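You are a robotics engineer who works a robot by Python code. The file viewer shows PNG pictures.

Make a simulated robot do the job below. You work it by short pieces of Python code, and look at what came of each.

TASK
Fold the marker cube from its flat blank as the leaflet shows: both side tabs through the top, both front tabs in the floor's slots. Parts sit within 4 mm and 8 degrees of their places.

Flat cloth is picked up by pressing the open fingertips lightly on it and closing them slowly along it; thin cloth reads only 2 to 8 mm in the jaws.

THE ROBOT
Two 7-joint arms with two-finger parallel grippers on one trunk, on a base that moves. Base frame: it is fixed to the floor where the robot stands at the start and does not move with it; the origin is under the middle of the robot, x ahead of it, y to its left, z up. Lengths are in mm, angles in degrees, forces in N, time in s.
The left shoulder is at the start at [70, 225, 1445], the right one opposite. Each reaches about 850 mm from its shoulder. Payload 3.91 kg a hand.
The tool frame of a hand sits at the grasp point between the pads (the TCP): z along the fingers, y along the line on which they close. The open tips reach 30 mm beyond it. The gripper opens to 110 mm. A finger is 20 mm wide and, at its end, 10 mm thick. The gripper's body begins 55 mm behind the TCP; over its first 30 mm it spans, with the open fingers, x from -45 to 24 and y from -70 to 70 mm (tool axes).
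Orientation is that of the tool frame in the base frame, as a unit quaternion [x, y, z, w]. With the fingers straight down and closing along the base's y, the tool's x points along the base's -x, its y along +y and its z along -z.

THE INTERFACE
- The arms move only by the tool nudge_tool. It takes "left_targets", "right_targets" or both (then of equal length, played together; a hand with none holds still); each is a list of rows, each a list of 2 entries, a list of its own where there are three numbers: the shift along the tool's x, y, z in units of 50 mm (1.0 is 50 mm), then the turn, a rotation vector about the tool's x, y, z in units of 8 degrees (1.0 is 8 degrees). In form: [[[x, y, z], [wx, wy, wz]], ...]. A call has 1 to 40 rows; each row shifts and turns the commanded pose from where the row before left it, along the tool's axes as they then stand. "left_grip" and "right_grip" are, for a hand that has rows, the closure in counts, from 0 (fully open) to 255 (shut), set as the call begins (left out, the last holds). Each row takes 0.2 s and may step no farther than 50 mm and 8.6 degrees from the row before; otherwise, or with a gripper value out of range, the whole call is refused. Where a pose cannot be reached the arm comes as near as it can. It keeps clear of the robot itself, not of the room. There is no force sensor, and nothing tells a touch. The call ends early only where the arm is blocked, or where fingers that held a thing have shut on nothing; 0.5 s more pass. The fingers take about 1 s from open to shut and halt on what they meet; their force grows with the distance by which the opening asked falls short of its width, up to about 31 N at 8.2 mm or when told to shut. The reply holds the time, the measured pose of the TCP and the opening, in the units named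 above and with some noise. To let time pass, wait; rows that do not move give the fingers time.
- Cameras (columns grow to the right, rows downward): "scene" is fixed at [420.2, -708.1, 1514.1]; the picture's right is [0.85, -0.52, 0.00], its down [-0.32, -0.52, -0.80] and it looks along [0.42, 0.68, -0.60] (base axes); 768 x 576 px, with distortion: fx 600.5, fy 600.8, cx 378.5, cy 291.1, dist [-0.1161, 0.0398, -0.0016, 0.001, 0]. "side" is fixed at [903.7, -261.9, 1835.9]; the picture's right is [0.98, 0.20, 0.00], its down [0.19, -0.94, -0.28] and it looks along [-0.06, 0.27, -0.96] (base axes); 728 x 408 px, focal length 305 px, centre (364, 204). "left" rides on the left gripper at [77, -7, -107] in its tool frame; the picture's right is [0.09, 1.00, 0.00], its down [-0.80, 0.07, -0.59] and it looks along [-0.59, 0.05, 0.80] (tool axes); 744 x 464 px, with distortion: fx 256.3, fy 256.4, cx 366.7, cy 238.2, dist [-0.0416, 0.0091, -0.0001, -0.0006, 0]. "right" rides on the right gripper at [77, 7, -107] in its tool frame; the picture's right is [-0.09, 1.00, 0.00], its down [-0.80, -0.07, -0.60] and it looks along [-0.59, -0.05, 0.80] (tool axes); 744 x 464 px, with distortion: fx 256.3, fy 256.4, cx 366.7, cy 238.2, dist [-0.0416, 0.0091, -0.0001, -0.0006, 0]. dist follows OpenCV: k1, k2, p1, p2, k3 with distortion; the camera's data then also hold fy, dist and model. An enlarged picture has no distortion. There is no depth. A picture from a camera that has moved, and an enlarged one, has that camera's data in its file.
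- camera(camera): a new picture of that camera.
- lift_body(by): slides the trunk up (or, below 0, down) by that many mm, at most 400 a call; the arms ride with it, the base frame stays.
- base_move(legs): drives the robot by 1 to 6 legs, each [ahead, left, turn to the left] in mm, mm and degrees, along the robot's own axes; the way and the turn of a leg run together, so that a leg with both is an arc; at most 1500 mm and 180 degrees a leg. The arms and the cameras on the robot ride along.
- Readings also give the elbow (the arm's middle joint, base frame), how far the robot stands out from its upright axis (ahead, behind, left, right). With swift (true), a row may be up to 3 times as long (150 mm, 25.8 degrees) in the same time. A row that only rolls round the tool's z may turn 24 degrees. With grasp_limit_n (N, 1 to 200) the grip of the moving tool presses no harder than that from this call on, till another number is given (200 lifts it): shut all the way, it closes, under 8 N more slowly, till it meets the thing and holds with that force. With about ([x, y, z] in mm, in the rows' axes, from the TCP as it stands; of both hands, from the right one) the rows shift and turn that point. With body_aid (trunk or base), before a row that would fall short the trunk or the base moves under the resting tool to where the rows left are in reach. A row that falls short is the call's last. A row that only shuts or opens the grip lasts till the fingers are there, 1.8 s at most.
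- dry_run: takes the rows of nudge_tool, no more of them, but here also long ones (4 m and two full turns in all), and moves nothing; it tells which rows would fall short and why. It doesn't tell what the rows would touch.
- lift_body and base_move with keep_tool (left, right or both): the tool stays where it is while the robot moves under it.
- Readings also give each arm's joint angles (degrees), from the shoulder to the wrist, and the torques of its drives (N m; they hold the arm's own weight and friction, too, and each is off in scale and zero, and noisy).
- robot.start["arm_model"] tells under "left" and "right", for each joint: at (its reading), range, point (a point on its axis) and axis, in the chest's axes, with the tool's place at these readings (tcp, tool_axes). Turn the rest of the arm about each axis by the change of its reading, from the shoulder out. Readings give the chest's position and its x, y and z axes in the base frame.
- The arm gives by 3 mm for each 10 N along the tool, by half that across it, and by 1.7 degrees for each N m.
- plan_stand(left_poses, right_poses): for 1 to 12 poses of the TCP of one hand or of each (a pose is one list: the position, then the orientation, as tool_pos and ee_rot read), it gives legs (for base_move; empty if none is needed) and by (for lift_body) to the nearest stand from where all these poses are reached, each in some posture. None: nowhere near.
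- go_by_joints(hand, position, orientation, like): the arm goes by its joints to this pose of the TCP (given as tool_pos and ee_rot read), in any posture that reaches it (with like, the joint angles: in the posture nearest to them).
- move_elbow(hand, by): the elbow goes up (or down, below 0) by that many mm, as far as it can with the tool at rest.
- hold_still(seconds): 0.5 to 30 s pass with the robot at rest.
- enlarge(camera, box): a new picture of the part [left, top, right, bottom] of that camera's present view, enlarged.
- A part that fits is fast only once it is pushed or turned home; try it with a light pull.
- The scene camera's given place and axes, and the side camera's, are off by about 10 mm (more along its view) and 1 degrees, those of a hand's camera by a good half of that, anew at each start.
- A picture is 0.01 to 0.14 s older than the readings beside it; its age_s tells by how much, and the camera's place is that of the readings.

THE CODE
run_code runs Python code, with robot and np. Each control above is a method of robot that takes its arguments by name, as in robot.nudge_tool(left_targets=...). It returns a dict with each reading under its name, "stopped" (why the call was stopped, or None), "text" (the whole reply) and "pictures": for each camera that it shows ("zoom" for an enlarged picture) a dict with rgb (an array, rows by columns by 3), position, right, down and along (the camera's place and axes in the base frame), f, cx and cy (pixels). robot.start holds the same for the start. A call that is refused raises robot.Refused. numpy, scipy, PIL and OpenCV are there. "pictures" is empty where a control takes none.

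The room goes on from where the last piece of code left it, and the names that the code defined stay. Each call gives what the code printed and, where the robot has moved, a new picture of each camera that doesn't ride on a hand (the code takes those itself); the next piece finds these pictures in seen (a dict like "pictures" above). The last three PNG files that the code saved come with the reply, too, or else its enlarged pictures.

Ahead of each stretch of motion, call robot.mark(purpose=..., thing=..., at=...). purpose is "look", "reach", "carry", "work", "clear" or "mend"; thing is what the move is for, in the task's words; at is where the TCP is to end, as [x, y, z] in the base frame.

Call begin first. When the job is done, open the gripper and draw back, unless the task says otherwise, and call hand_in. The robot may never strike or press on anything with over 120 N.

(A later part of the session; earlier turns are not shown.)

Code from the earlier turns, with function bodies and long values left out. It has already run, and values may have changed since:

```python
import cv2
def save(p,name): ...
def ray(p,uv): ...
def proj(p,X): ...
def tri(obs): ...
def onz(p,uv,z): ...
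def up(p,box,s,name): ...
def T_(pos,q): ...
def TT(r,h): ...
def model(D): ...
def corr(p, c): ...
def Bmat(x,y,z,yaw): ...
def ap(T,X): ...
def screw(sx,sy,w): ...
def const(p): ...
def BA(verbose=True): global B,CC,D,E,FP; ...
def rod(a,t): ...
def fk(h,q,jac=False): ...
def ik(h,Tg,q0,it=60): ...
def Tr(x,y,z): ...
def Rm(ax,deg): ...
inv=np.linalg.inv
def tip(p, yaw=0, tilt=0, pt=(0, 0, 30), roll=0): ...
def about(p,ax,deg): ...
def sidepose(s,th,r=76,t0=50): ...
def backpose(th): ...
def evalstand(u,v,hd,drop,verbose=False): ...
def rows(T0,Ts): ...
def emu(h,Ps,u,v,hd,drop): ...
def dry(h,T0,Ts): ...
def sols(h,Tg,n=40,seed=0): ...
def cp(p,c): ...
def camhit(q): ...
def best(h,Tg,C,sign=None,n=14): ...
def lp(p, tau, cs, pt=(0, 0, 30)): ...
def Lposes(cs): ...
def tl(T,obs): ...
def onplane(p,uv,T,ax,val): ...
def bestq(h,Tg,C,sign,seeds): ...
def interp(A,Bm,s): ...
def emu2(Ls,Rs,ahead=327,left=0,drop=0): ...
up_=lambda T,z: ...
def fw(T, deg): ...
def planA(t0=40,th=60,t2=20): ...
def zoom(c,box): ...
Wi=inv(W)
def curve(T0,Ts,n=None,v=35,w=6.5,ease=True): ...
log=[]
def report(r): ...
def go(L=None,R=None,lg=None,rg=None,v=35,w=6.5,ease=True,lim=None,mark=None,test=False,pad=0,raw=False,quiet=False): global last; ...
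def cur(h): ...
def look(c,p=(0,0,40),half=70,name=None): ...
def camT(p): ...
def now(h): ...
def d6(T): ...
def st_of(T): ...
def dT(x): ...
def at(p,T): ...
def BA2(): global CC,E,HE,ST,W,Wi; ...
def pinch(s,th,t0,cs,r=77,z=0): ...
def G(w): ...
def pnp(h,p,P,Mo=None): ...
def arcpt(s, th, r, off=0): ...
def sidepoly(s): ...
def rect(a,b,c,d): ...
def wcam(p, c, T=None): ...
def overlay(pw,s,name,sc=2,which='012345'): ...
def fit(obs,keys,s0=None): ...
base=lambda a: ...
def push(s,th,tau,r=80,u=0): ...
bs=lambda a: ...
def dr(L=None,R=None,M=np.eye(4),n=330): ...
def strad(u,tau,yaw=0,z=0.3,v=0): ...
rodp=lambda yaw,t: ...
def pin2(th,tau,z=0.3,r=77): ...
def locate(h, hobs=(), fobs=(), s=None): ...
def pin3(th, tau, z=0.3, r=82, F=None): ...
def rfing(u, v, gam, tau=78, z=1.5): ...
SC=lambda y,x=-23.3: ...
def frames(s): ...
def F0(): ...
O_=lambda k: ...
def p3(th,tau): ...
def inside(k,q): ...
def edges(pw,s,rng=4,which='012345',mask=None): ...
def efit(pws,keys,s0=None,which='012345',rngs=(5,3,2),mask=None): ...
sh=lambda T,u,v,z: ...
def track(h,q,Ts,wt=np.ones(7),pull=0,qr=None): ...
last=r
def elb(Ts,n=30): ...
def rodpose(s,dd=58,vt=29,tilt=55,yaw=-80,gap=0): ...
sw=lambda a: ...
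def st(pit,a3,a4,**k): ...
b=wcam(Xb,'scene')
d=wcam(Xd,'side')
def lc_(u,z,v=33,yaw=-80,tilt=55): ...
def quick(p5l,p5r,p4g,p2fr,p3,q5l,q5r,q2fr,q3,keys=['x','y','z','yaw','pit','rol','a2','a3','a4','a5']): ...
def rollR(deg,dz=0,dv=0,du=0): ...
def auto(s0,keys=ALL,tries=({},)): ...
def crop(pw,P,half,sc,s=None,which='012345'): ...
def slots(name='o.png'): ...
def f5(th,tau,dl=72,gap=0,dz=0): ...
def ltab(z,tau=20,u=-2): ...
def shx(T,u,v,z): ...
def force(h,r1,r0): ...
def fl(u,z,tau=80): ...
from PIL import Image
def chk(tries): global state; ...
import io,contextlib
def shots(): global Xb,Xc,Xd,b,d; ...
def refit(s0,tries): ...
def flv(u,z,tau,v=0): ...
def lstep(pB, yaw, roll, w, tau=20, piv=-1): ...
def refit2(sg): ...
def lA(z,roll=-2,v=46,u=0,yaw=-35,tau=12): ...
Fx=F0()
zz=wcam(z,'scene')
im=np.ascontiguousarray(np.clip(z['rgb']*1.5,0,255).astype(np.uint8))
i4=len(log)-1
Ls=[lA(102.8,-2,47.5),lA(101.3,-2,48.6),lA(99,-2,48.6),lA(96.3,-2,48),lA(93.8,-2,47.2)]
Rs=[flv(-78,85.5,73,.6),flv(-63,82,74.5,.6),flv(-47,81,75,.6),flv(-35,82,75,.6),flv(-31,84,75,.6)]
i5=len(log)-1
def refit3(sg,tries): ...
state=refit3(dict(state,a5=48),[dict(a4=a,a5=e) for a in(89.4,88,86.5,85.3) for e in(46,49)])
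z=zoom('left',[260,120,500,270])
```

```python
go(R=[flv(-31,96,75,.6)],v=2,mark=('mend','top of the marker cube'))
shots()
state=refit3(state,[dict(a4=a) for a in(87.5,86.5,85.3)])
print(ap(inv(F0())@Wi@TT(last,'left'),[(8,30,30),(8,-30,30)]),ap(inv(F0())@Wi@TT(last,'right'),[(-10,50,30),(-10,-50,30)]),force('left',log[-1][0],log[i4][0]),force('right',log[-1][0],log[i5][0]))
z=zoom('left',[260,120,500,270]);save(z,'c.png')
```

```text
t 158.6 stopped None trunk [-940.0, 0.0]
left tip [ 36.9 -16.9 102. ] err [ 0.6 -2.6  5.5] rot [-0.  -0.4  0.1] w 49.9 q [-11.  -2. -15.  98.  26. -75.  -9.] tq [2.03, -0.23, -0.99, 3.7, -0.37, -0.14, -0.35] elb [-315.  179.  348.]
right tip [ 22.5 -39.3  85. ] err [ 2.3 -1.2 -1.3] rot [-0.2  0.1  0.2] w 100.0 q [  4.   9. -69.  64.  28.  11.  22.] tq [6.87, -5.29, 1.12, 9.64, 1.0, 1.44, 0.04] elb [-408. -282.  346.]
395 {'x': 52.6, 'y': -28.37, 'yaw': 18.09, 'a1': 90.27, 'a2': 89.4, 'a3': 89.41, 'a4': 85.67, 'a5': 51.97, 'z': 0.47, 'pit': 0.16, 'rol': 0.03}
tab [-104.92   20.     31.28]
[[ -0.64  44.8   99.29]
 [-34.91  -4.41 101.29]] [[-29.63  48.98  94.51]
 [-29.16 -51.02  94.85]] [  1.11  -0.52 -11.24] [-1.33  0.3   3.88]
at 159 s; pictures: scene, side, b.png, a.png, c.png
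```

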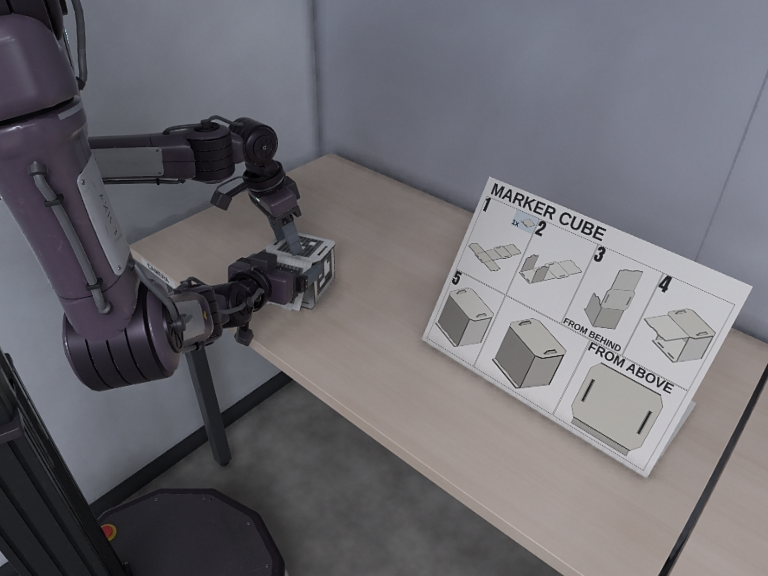

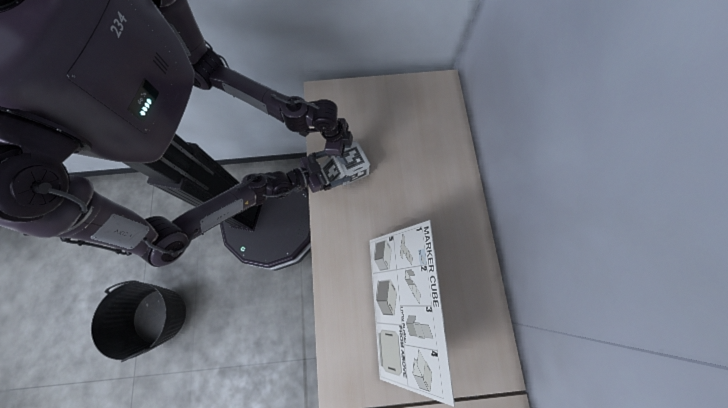

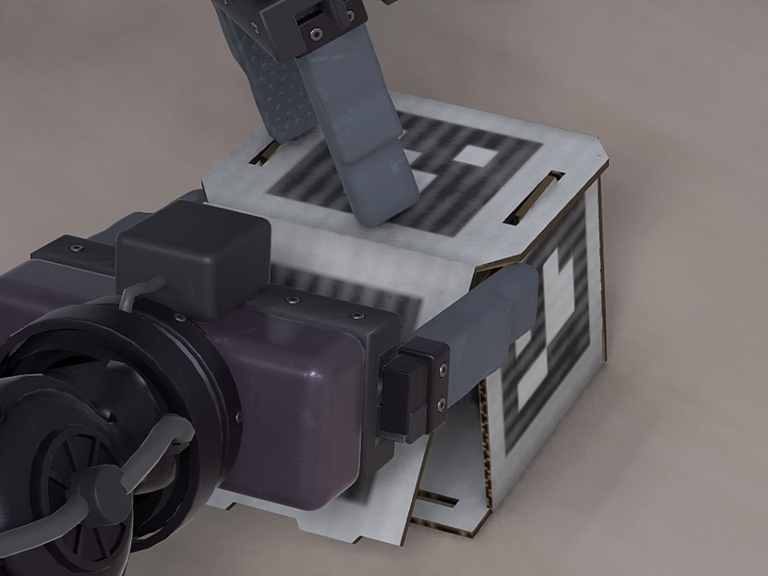

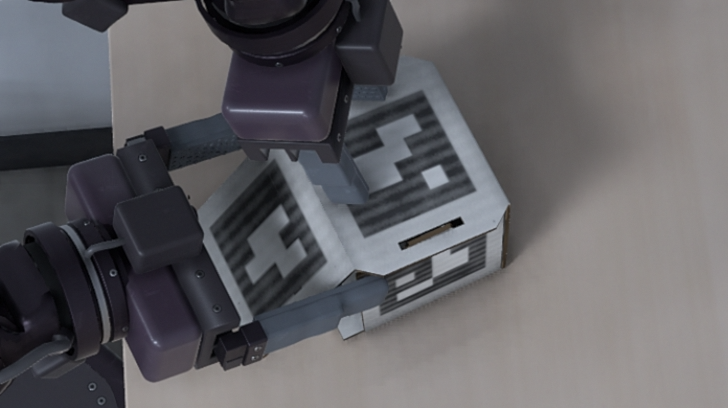

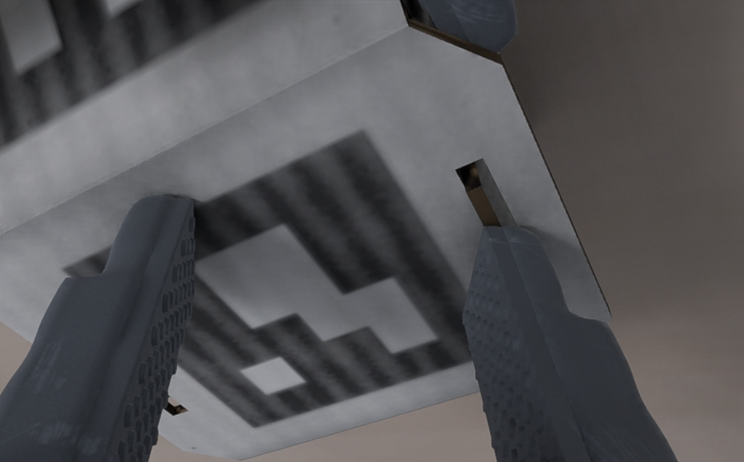

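```python
Fx=F0();H5=ap(inv(Fx)@frames(dict(state,z=0,pit=0))['4'],(225,0,1.5));print(H5)
go(R=[fl(-38,89,75),fl(-70,83,73),f5(47,66,64,gap=6)],v=28,mark=('reach','front of the marker cube'),quiet=True)
go(R=[f5(47,57,81,gap=5)],rg=G(30),v=7,w=3,mark=('reach','front of the marker cube'))
shots();state=refit3(state,[dict(a4=a) for a in(89.5,88,86.5,85.3)])
print(ap(inv(F0())@Wi@TT(last,'left'),[(8,30,30),(8,-30,30)]),force('left',log[-1][0],log[i4][0]))
z=zoom('left',[260,120,500,270]);save(z,'c.png')
```

```text
[-43.75  -0.05  99.21]
t 161.6 stopped None trunk [-940.0, 0.0]
left tip [ 37.  -16.8 101.8] err [ 0.6 -2.5  5.3] rot [ 0.3 -0.6  0.1] w 50.1 q [-10.  -2. -16.  98.  26. -74.  -9.] tq [2.2, 0.03, -1.3, 3.67, -0.28, -0.37, -0.21] elb [-316.  178.  346.]
right tip [-38.8 -60.1  53.8] err [ 2.  -1.2  1. ] rot [-0.2 -0.2  0.1] w 30.3 q [  0.  19. -70.  79.  24. -11.  21.] tq [5.46, -2.82, 1.08, 7.69, 0.51, 0.78, -0.04] elb [-445. -321.  354.]
459 {'x': 52.72, 'y': -28.38, 'yaw': 18.05, 'a1': 90.56, 'a2': 89.38, 'a3': 89.29, 'a4': 86.23, 'a5': 51.57, 'z': 0.52, 'pit': 0.12, 'rol': -0.05}
tab [-104.74   20.     30.55]
[[ -0.7   44.89  99.25]
 [-34.9   -4.38 100.91]] [  0.2    0.26 -10.11]
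at 162 s; pictures: scene, side, b.png, a.png, c.png
```

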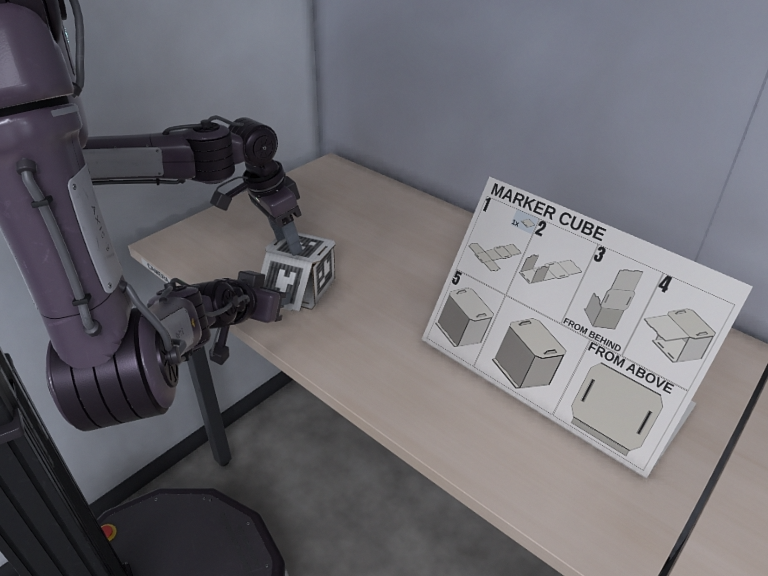

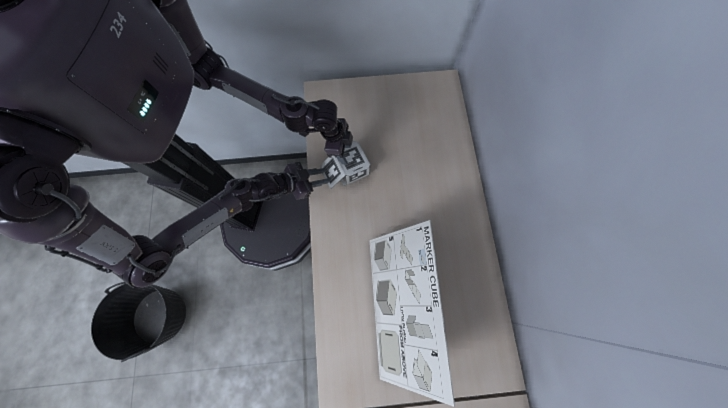

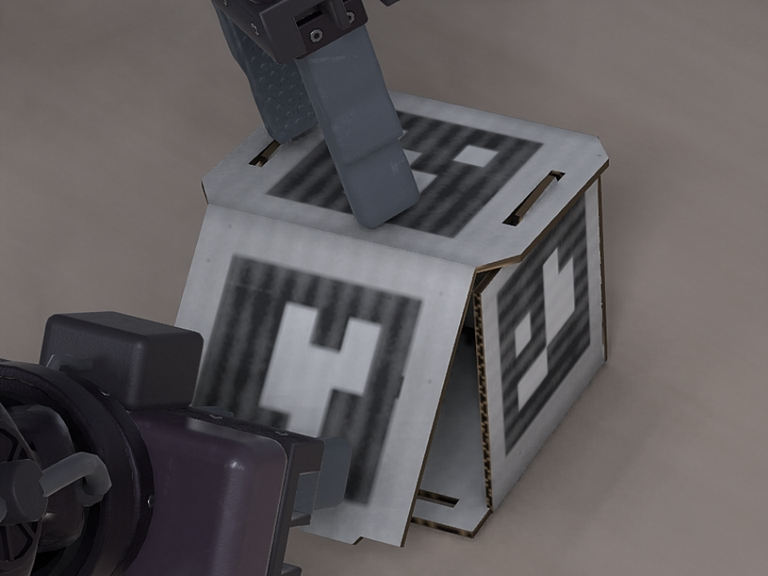

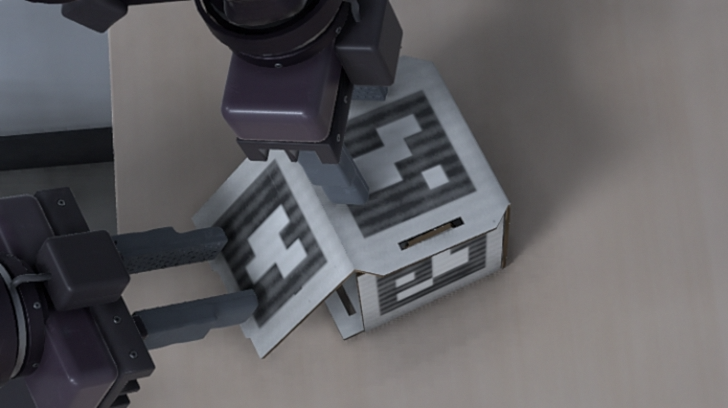

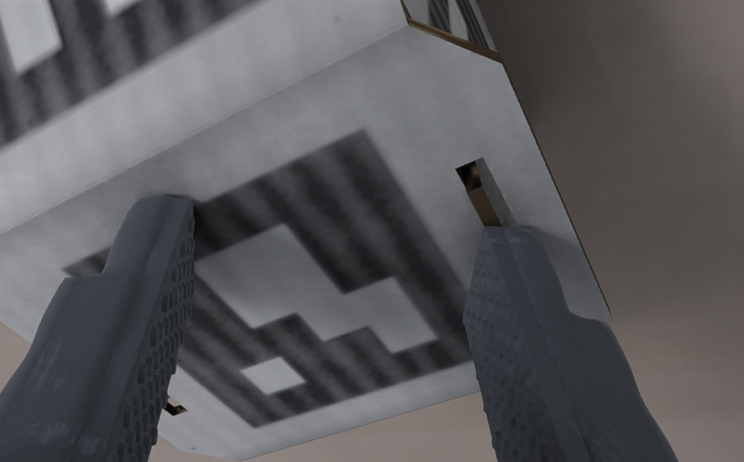

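```python
Fx=F0();H5=ap(inv(Fx)@frames(dict(state,z=0,pit=0))['4'],(225,0,1.5));i6=len(log)-1
go(R=[f5(50,58,80),f5(60,61,78),f5(69,62,75),f5(78,62,72)],v=14,mark=('work','front of the marker cube'),quiet=True)
shots();state=refit3(state,[dict(a4=a,a5=e+90.7-a) for a in(89.5,88,86.2) for e in(77,79.5)])
F=frames(state);tz=ap(inv(F['0'])@F['5'],(316.4,20,3))
if tz[2]>5:
    go(R=[f5(83,62,71),f5(88.5,62,70)],v=5,mark=('work','front of the marker cube'))
    shots();state=refit3(state,[dict(a4=a,a5=e+90.7-a) for a in(89.5,88,86.2) for e in(87,89)])
print(ap(inv(F0())@Wi@TT(last,'left'),[(8,30,30),(8,-30,30)]),force('left',log[-1][0],log[i4][0]),force('right',log[-1][0],log[i6][0]))
z=zoom('right',[220,100,520,290]);Image.fromarray(np.ascontiguousarray(z['rgb'][::-1,::-1])).save('c.png')
```

```text
444 {'x': 52.91, 'y': -28.26, 'yaw': 18.16, 'a1': 90.49, 'a2': 89.41, 'a3': 89.29, 'a4': 86.27, 'a5': 83.53, 'z': 0.52, 'pit': 0.13, 'rol': -0.04}
tab [-59.44  20.     8.43]
t 163.9 stopped None trunk [-940.0, 0.0]
left tip [ 37.2 -16.4 101.8] err [ 0.8 -2.1  5.3] rot [ 0.5 -0.6  0.3] w 50.4 q [-10.  -2. -16.  98.  26. -74.  -9.] tq [2.12, -0.37, -1.77, 3.74, -0.34, -0.43, -0.23] elb [-318.  179.  347.]
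right tip [  3.6 -43.9  37.8] err [-0.4  0.2 -1.9] rot [-0.2  0.3  0.4] w 30.3 q [  4.  10. -69.  65.  24.  -2.  22.] tq [8.33, -5.96, 1.74, 8.6, 0.65, 1.12, -0.05] elb [-407. -287.  347.]
450 {'x': 53.13, 'y': -28.23, 'yaw': 18.28, 'a1': 90.4, 'a2': 89.42, 'a3': 89.43, 'a4': 86.16, 'a5': 90.99, 'z': 0.4, 'pit': 0.16, 'rol': -0.1}
tab [-47.79  20.     7.1 ]
[[ -0.76  45.26  99.36]
 [-35.05  -3.96 100.79]] [-0.5  -0.22 -9.86] [ 8.47  0.58 -2.56]
at 164 s; pictures: scene, side, b.png, a.png, c.png
```

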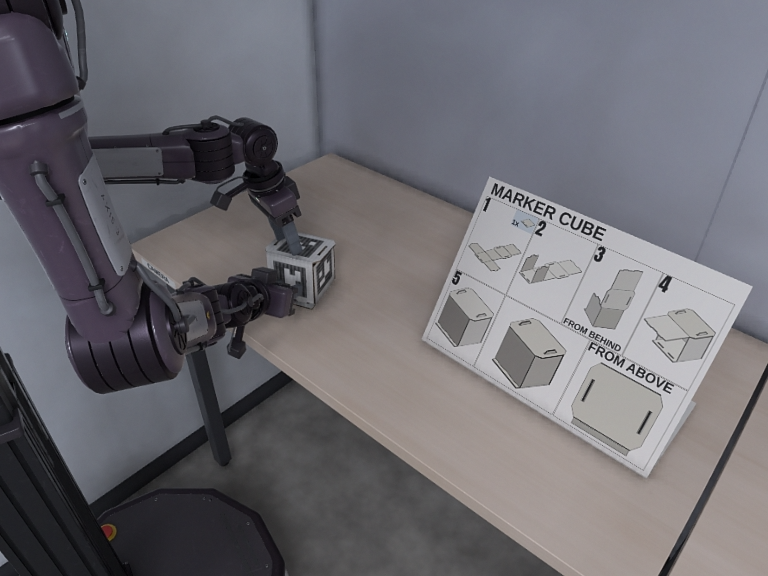

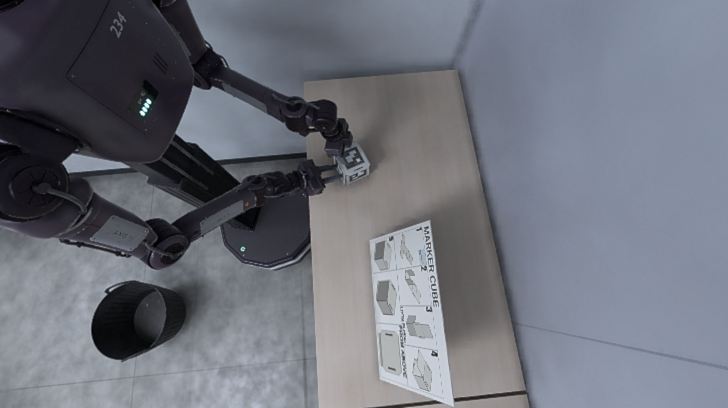

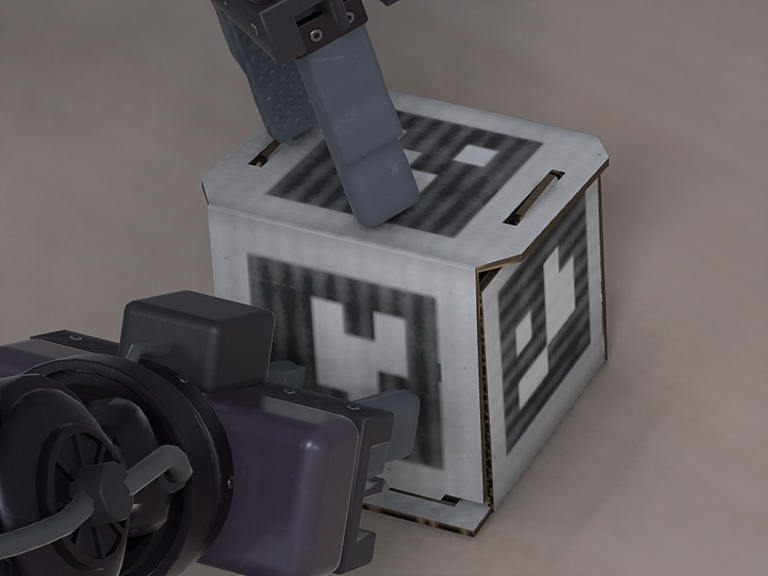

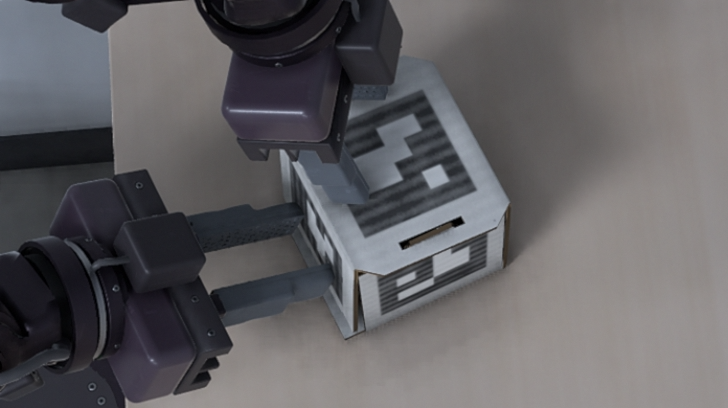

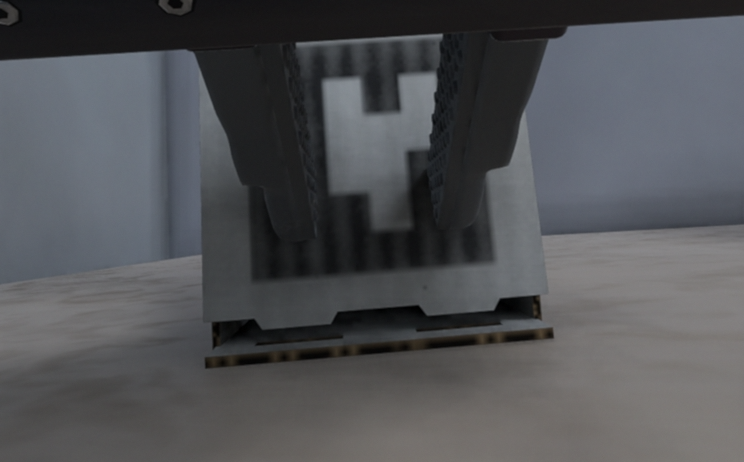

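```python
for j in range(i6,len(log)):
    r,c=log[j];print(r['clock'],r['right_joint torques'],ap(inv(Fx)@Wi@TT(r,'right'),(-10,0,30)),ap(inv(Fx)@Wi@c['right'],(-10,0,30)),r['left_joint torques'])
print(force('right',log[-1][0],log[-2][0]),force('left',log[-1][0],log[-2][0]))
def br(z,name,k=1.6): Image.fromarray(np.ascontiguousarray((np.clip(z['rgb'].astype(float)*k,0,255)).astype(np.uint8))).save(name)
br(look('scene',ap(Fx,(-45,-45,48)),45),'a.png');br(zoom('left',[330,30,490,170]),'b.png',1.3);br(look('scene',ap(Fx,(-45,-45,90)),14),'c.png')
```

```text
161.6 [5.46, -2.82, 1.08, 7.69, 0.51, 0.78, -0.04] [-91.41  -1.78  62.2 ] [-92.96  -0.07  61.17] [2.2, 0.03, -1.3, 3.67, -0.28, -0.37, -0.21]
163.0 [7.15, -3.87, 1.61, 7.57, 0.75, 0.82, 0.02] [-54.26   0.99  49.16] [-55.89   0.09  47.96] [2.18, -0.02, -1.39, 3.48, -0.25, -0.38, -0.24]
163.9 [8.33, -5.96, 1.74, 8.6, 0.65, 1.12, -0.05] [-46.73   0.48  46.65] [-46.42   0.09  48.57] [2.12, -0.37, -1.77, 3.74, -0.34, -0.43, -0.23]
[ 4.18  1.02 -0.75] [-0.67 -0.39  0.63]
at 164 s; pictures: a.png, b.png, c.png
```

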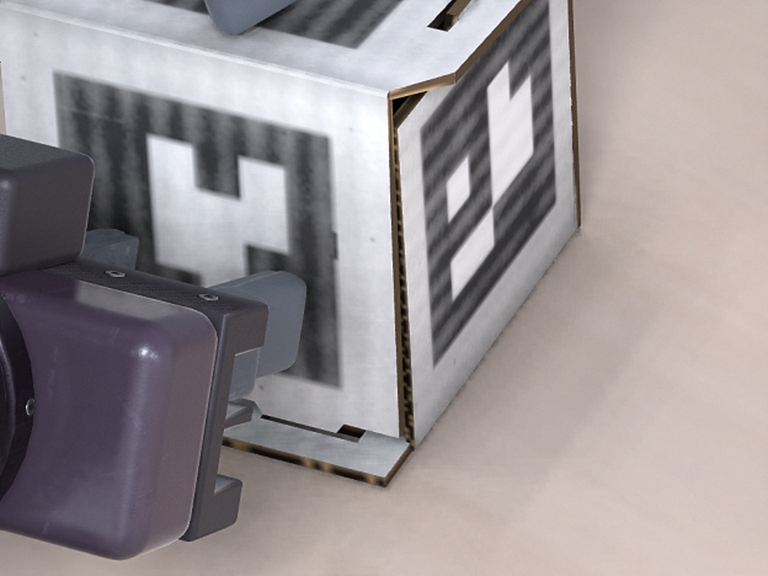

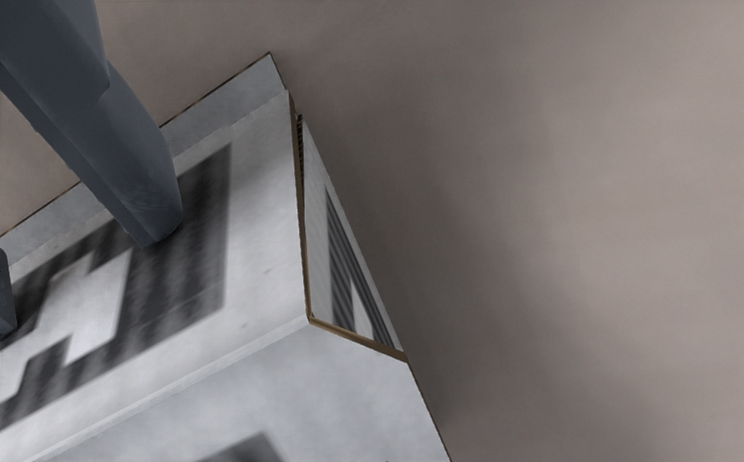

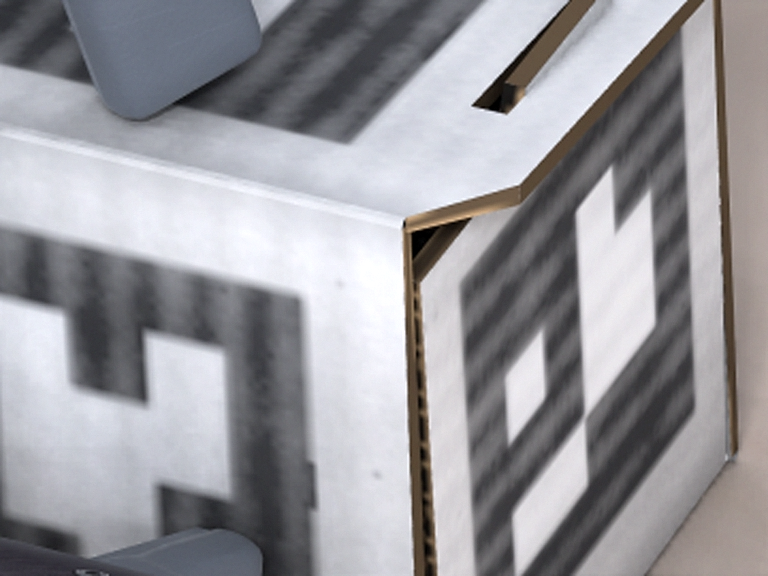

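```python
go(R=[shx(cur('right'),2.6,0,0)],v=1.5,mark=('work','front of the marker cube'))
shots();state=refit3(state,[dict(a5=e,a3=a,a4=175.6-a) for a in(89.4,89.9) for e in(91,92.5,94)])
print(ap(inv(F0())@Wi@TT(last,'left'),[(8,30,30),(8,-30,30)]),force('left',log[-1][0],log[i4][0]),force('right',log[-1][0],log[i6+1][0]))
z=zoom('right',[220,100,520,290]);Image.fromarray(np.ascontiguousarray(z['rgb'][::-1,::-1])).save('c.png')
```

```text
t 164.5 stopped None trunk [-940.0, 0.0]
left tip [ 37.5 -16.3 101.7] err [ 1.1 -2.   5.2] rot [ 0.4 -0.8  0.3] w 50.3 q [-10.  -2. -16.  98.  26. -74.  -9.] tq [2.12, 0.02, -2.03, 3.48, -0.25, -0.61, -0.19] elb [-318.  179.  347.]
right tip [  6.7 -44.2  37.2] err [ 0.2 -0.8 -2.5] rot [-0.2  0.3  0.4] w 30.3 q [  5.  10. -69.  64.  23.  -2.  22.] tq [8.69, -5.19, 1.85, 9.19, 0.85, 1.16, -0.01] elb [-407. -280.  348.]
472 {'x': 53.4, 'y': -28.1, 'yaw': 18.46, 'a1': 90.42, 'a2': 89.42, 'a3': 89.72, 'a4': 85.92, 'a5': 94.45, 'z': 0.46, 'pit': 0.14, 'rol': -0.08}
tab [-42.65  20.     6.94]
[[ -0.58  45.22  99.26]
 [-35.03  -3.89 100.69]] [-1.12  0.36 -9.6 ] [2.67 0.43 0.84]
at 165 s; pictures: scene, side, b.png, a.png, c.png
```

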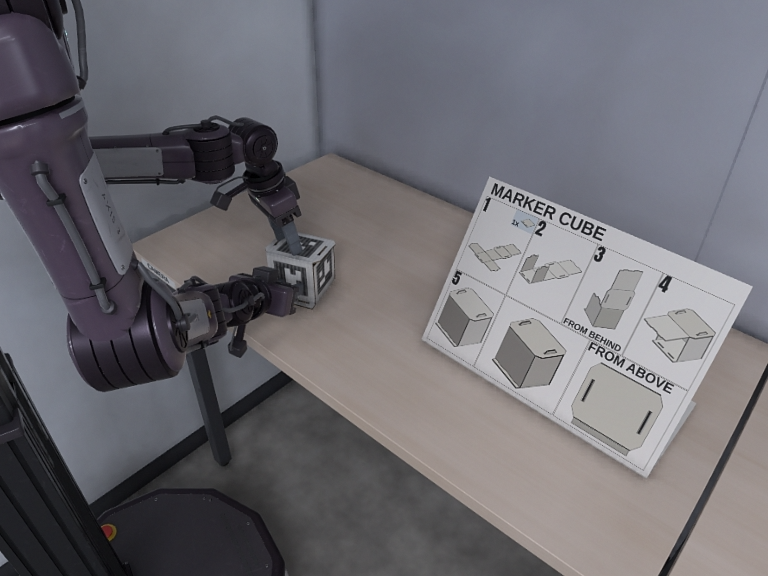

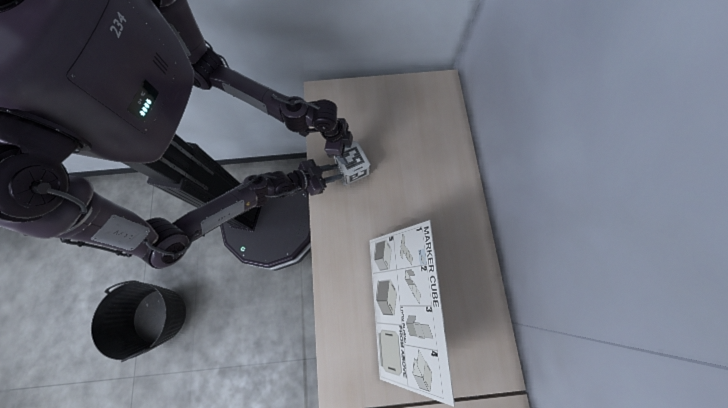

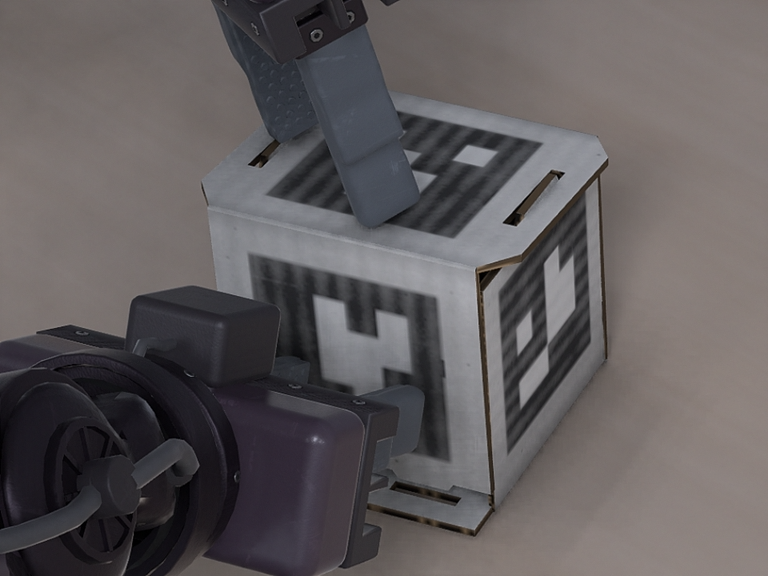

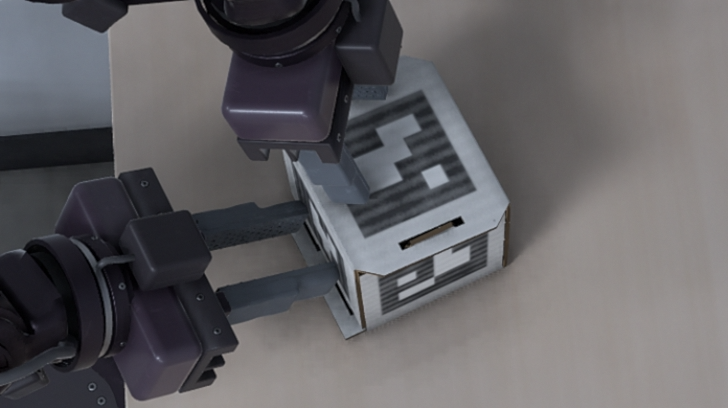

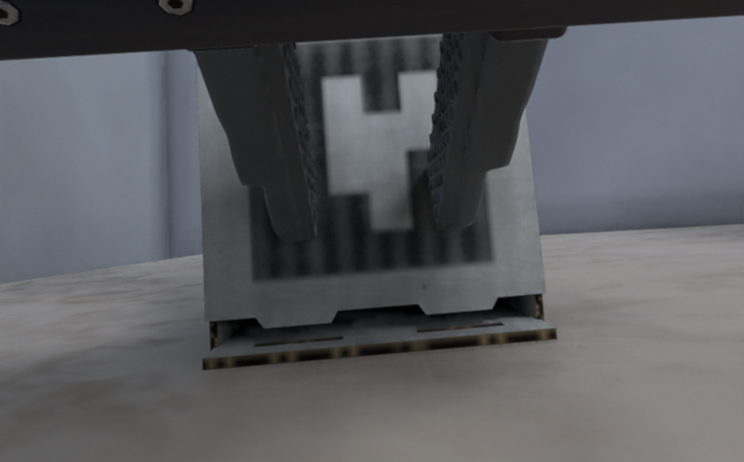

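```python
pA=ap(inv(Fx)@cur('left'),(8,30,30));print(pA,(inv(lA(pA[2],-2,pA[1],pA[0]))@cur('left')).round(3))
i7=len(log)-1
go(L=[lA(pA[2],r,pA[1],pA[0]) for r in(-1,.8,2.6,3.8)],raw=True,mark=('work','front tabs of the marker cube'))
shots();state=refit3(state,[dict(a5=180.2-a,a3=89.8,a4=a) for a in(87,88.5,89.8)])
print(ap(inv(F0())@Wi@TT(last,'left'),[(8,30,30),(8,-30,30)]),force('left',log[-1][0],log[i4][0]),force('right',log[-1][0],log[i6+1][0]))
z=zoom('right',[220,100,520,290]);Image.fromarray(np.ascontiguousarray(z['rgb'][::-1,::-1])).save('c.png')
```

```text
[-0.51 47.45 93.8 ] [[ 1.    0.   -0.   -0.07]
 [-0.    1.    0.    0.  ]
 [ 0.   -0.    1.    0.01]
 [ 0.    0.    0.    1.  ]]
t 165.7 stopped None trunk [-940.0, 0.0]
left tip [ 38.8 -15.1  98.7] err [ 2.6 -0.6  5.3] rot [-0.3 -0.3  0.3] w 50.5 q [ -7.   5. -25.  96.  34. -76.  -5.] tq [1.75, 0.77, -1.32, 2.57, -0.15, -0.67, -0.15] elb [-286.  200.  348.]
right tip [  7.2 -44.3  37.4] err [ 0.6 -1.  -2.3] rot [-0.2  0.1  0.4] w 30.3 q [  5.  10. -69.  64.  23.  -2.  22.] tq [8.71, -5.79, 1.91, 9.01, 1.01, 1.3, 0.04] elb [-407. -280.  348.]
412 {'x': 54.24, 'y': -27.7, 'yaw': 18.81, 'a1': 90.54, 'a2': 89.43, 'a3': 89.76, 'a4': 89.02, 'a5': 91.52, 'z': 0.45, 'pit': 0.04, 'rol': 0.04}
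tab [-42.62  20.     2.02]
[[  0.52  45.93  98.92]
 [-34.19  -2.87  95.15]] [  0.42   2.09 -11.53] [2.62 0.31 1.48]
at 166 s; pictures: scene, side, b.png, a.png, c.png
```

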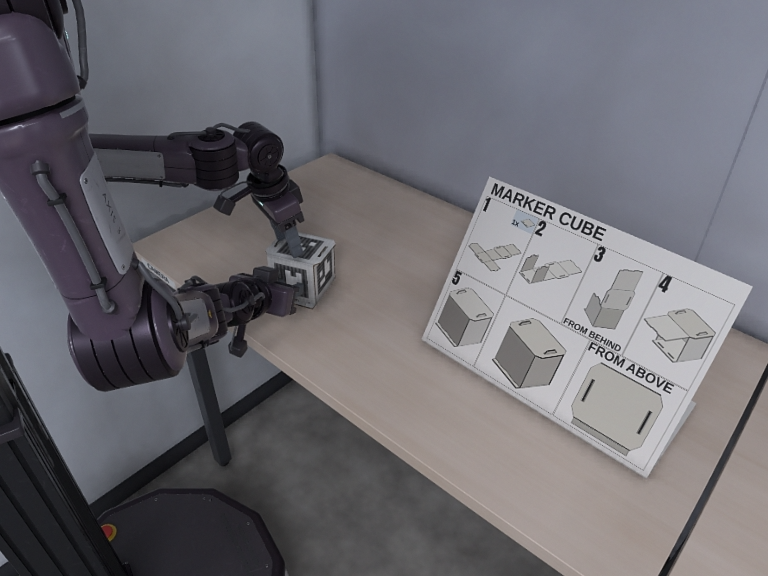

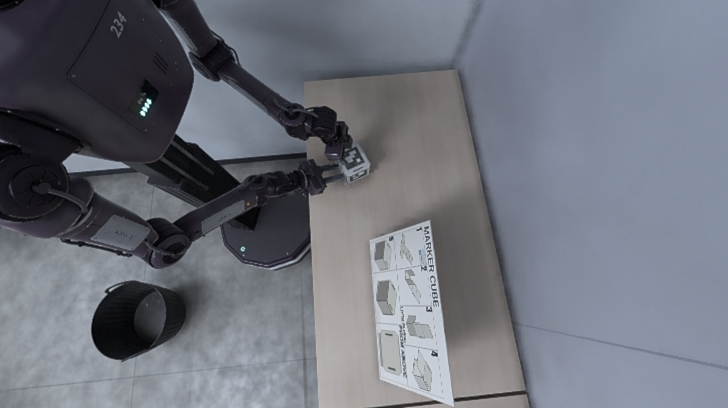

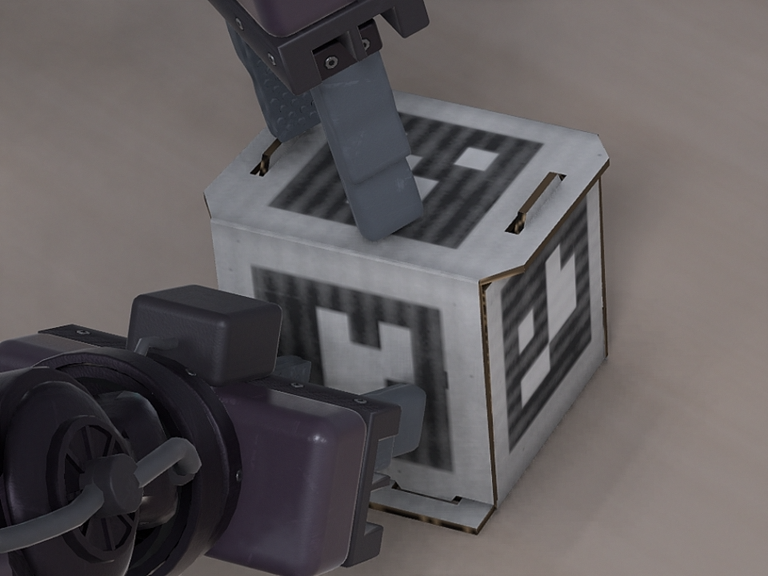

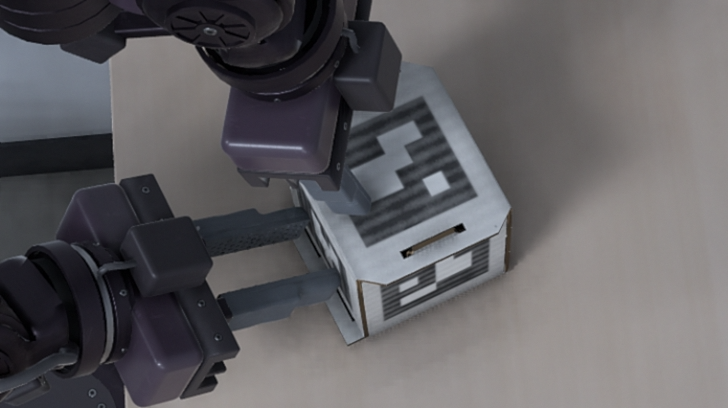

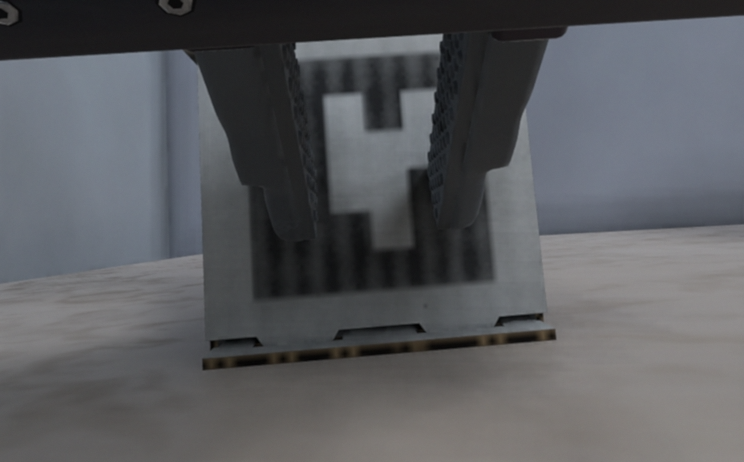

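```python
go(L=[lA(pA[2],r,pA[1],pA[0]+.8) for r in(5,6.3)],raw=True,mark=('work','front tabs of the marker cube'))
shots();state=refit3(state,[dict(a5=180.2-a,a3=89.8,a4=a) for a in(89,90.2)])
print(ap(inv(F0())@Wi@TT(last,'left'),[(8,30,30),(8,-30,30)]),force('left',log[-1][0],log[i4][0]),force('right',log[-1][0],log[i6+1][0]))
z=zoom('right',[285,110,450,210]);z['rgb']=z['rgb'][::-1,::-1];br(z,'c.png',1.8)
```

```text
t 166.6 stopped None trunk [-940.0, 0.0]
left tip [ 38.4 -16.   98.3] err [ 1.3 -1.8  6.2] rot [-0.6 -0.3  0.3] w 49.8 q [ -4.   7. -30.  95.  36. -77.  -4.] tq [2.35, 0.31, -0.83, 1.63, -0.54, -0.2, -0.33] elb [-270.  209.  346.]
right tip [  7.2 -44.1  37.8] err [ 0.6 -0.7 -2. ] rot [-0.3  0.   0.2] w 30.3 q [  5.  10. -69.  64.  23.  -2.  22.] tq [8.82, -5.94, 1.87, 8.72, 0.76, 1.27, 0.06] elb [-407. -280.  348.]
402 {'x': 54.42, 'y': -27.45, 'yaw': 18.83, 'a1': 90.58, 'a2': 89.4, 'a3': 89.7, 'a4': 89.59, 'a5': 90.91, 'z': 0.27, 'pit': -0.08, 'rol': 0.1}
tab [-42.71  20.     1.22]
[[ -0.44  45.03  99.65]
 [-35.05  -3.61  93.6 ]] [  3.14  -0.68 -16.18] [ 4.3   0.82 -0.13]
at 167 s; pictures: scene, side, b.png, a.png, c.png
```

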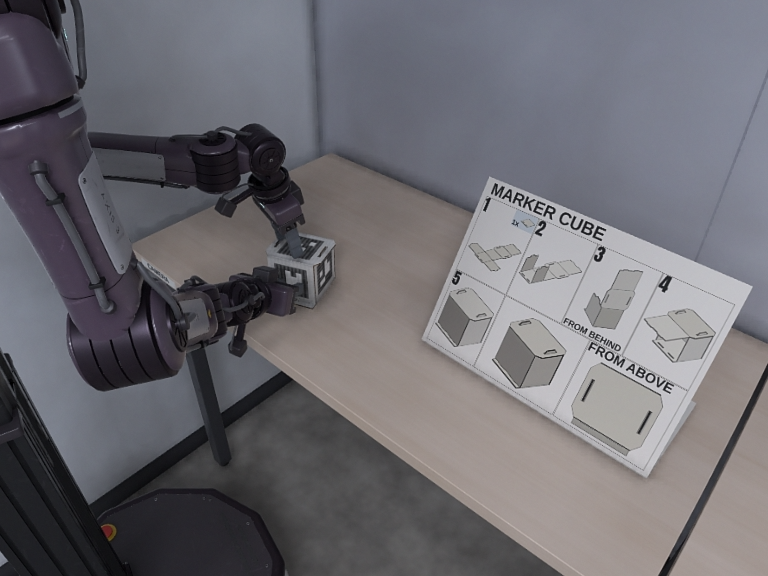

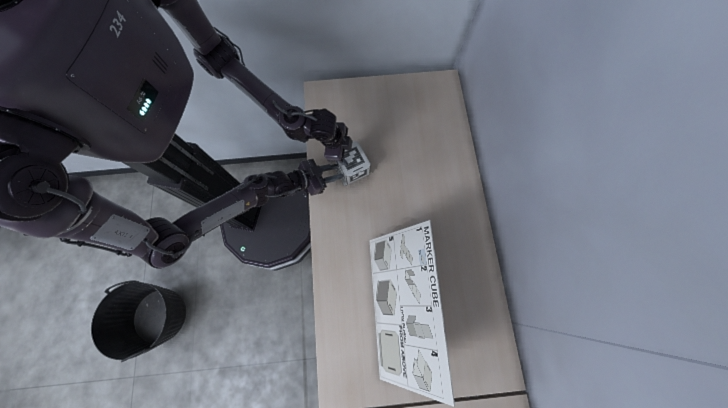

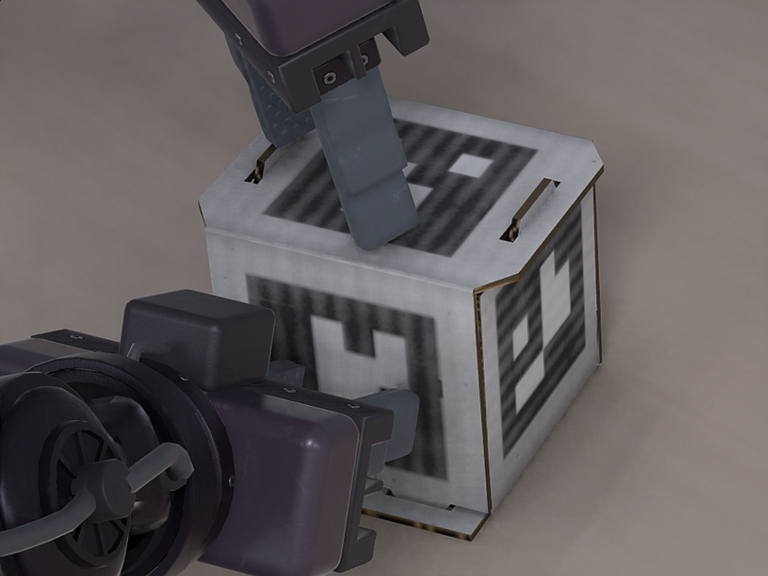

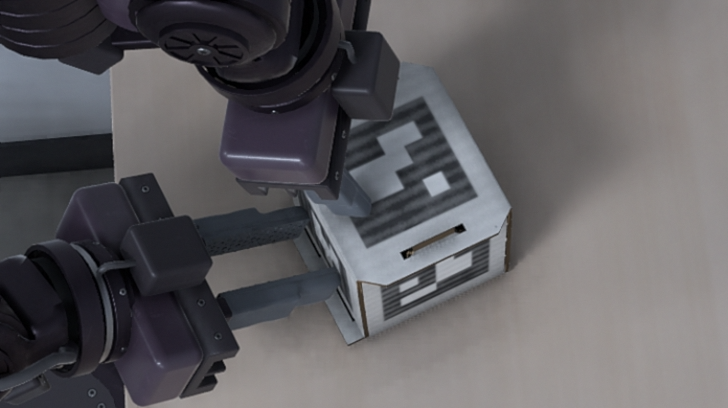

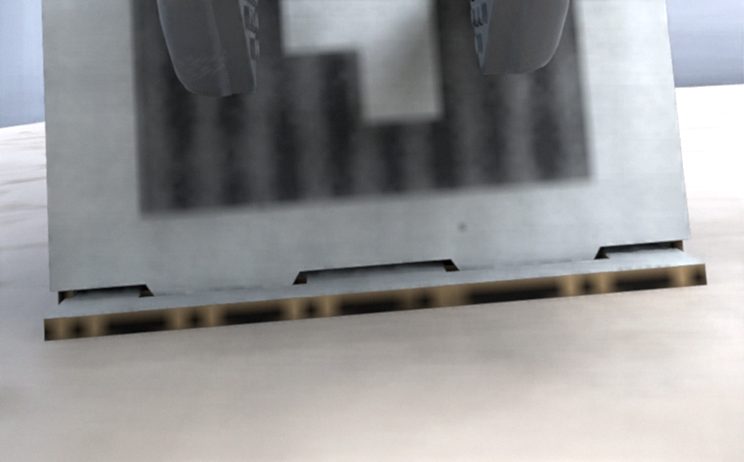

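```python
go(R=[shx(cur('right'),-12,0,0)],v=5,mark=('clear','front of the marker cube'))
shots();state=refit3(state,[dict(a5=e-a,a3=89.8,a4=a) for a in(89.5,90.2) for e in(180.2,179.4)])
print(ap(inv(F0())@Wi@TT(last,'left'),[(8,30,30),(8,-30,30)]),force('left',log[-1][0],log[i4][0]))
z=zoom('right',[285,110,450,210]);z['rgb']=z['rgb'][::-1,::-1];br(z,'c.png',1.8)
```

```text
t 167.6 stopped None trunk [-940.0, 0.0]
left tip [ 38.2 -16.1  97.8] err [ 1.1 -2.   5.7] rot [-0.8 -0.1  0.1] w 49.7 q [ -5.   7. -30.  95.  36. -77.  -4.] tq [2.71, 1.15, -1.22, 2.34, -0.29, -0.13, -0.26] elb [-270.  209.  346.]
right tip [ -3.3 -47.2  40. ] err [ 1.6 -0.2  0.2] rot [-0.2  0.   0.3] w 30.3 q [  4.  11. -69.  66.  24.  -2.  22.] tq [5.89, -3.74, 1.31, 7.64, 0.62, 0.84, -0.01] elb [-414. -291.  348.]
413 {'x': 54.47, 'y': -27.57, 'yaw': 18.77, 'a1': 90.62, 'a2': 89.38, 'a3': 89.82, 'a4': 89.8, 'a5': 90.74, 'z': 0.2, 'pit': 0.0, 'rol': 0.07}
tab [-42.64  20.     0.71]
[[ -0.63  45.03  99.04]
 [-35.42  -3.51  93.2 ]] [  2.96   0.19 -13.97]
at 168 s; pictures: scene, side, b.png, a.png, c.png
```

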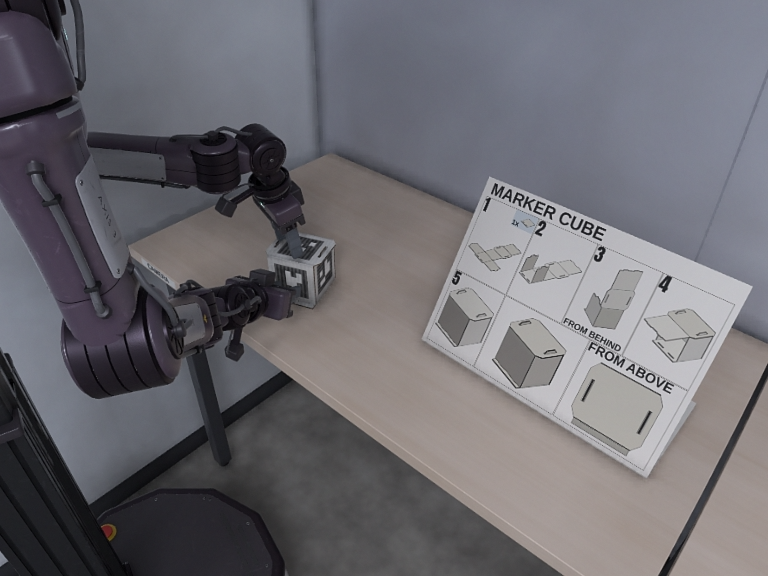

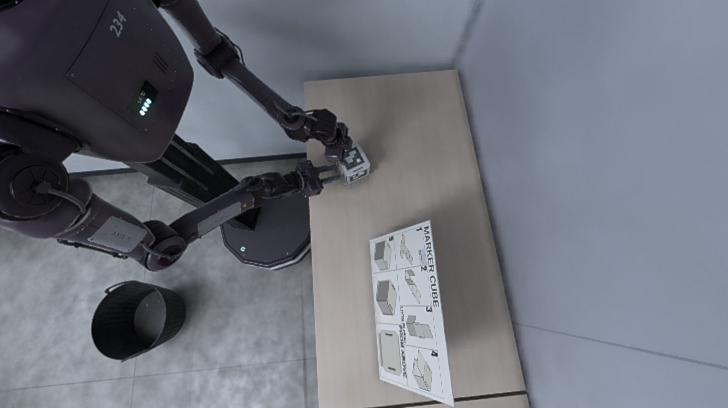

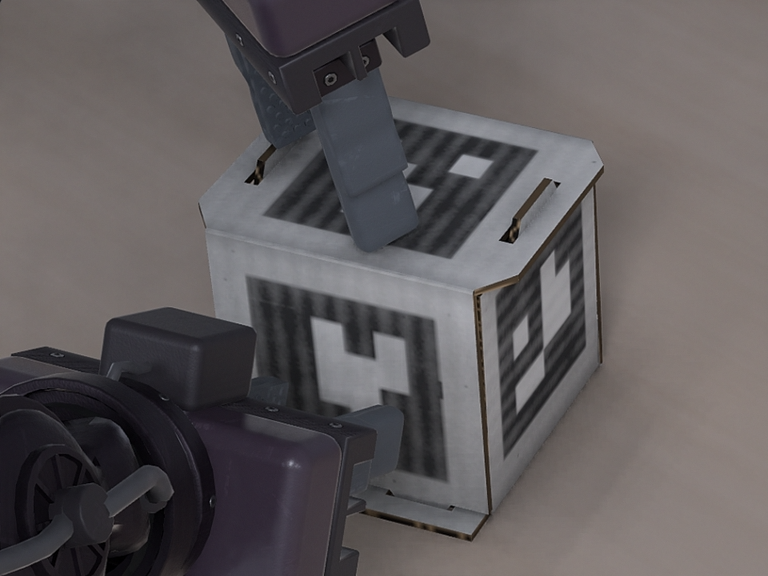

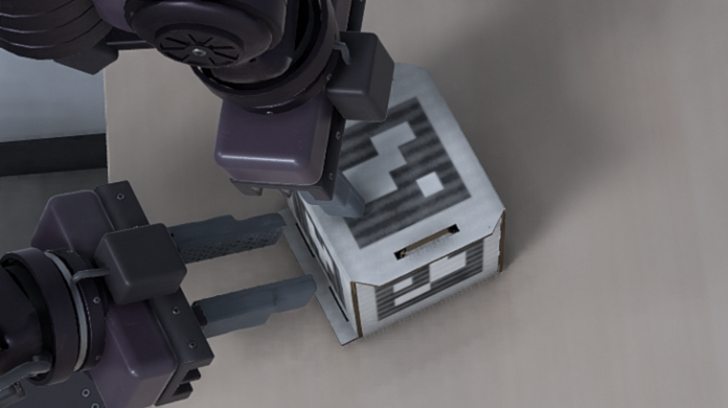

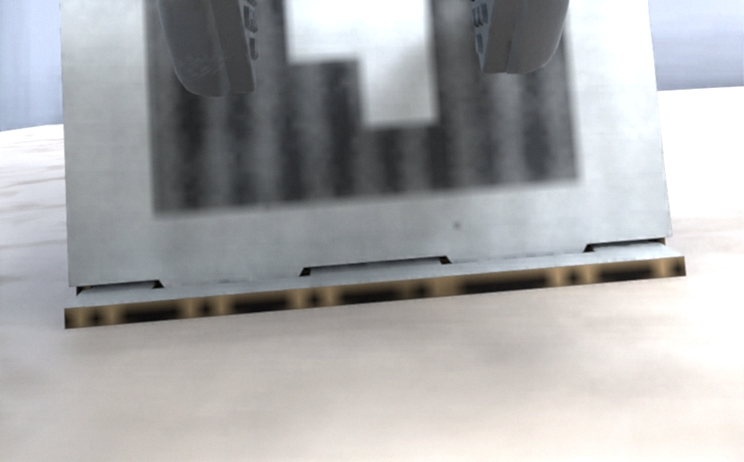

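```python
go(L=[up_(cur('left'),-3.5)],v=1.8,pad=1,mark=('work','front tabs of the marker cube'))
shots();state=refit3(state,[dict(a5=e-a,a3=89.8,a4=a) for a in(89.5,90.2) for e in(180.2,179.4)])
print(ap(inv(F0())@Wi@TT(last,'left'),[(8,30,30),(8,-30,30)]),force('left',log[-1][0],log[i4][0]))
z=zoom('right',[285,110,450,210]);z['rgb']=z['rgb'][::-1,::-1];br(z,'c.png',1.8)
```

```text
t 168.5 stopped None trunk [-940.0, 0.0]
left tip [ 38.9 -16.7  96.2] err [ 1.8 -2.5  7.6] rot [-0.6 -0.3 -0. ] w 50.2 q [ -4.   7. -30.  94.  36. -77.  -4.] tq [0.96, 1.08, -1.7, -0.02, -0.51, -0.3, -0.17] elb [-270.  209.  346.]
right tip [ -3.8 -47.   40. ] err [1.1 0.  0.3] rot [-0.1 -0.   0.5] w 30.3 q [  4.  11. -69.  66.  24.  -2.  22.] tq [6.47, -4.18, 1.24, 7.41, 0.66, 0.78, -0.01] elb [-414. -292.  350.]
406 {'x': 54.46, 'y': -27.64, 'yaw': 18.79, 'a1': 90.61, 'a2': 89.36, 'a3': 89.99, 'a4': 90.0, 'a5': 90.57, 'z': -0.03, 'pit': 0.13, 'rol': 0.02}
tab [-42.59  20.     0.14]
[[ -0.04  44.31  97.58]
 [-34.91  -4.14  91.48]] [  3.2   -1.26 -20.99]
at 169 s; pictures: scene, side, b.png, a.png, c.png
```

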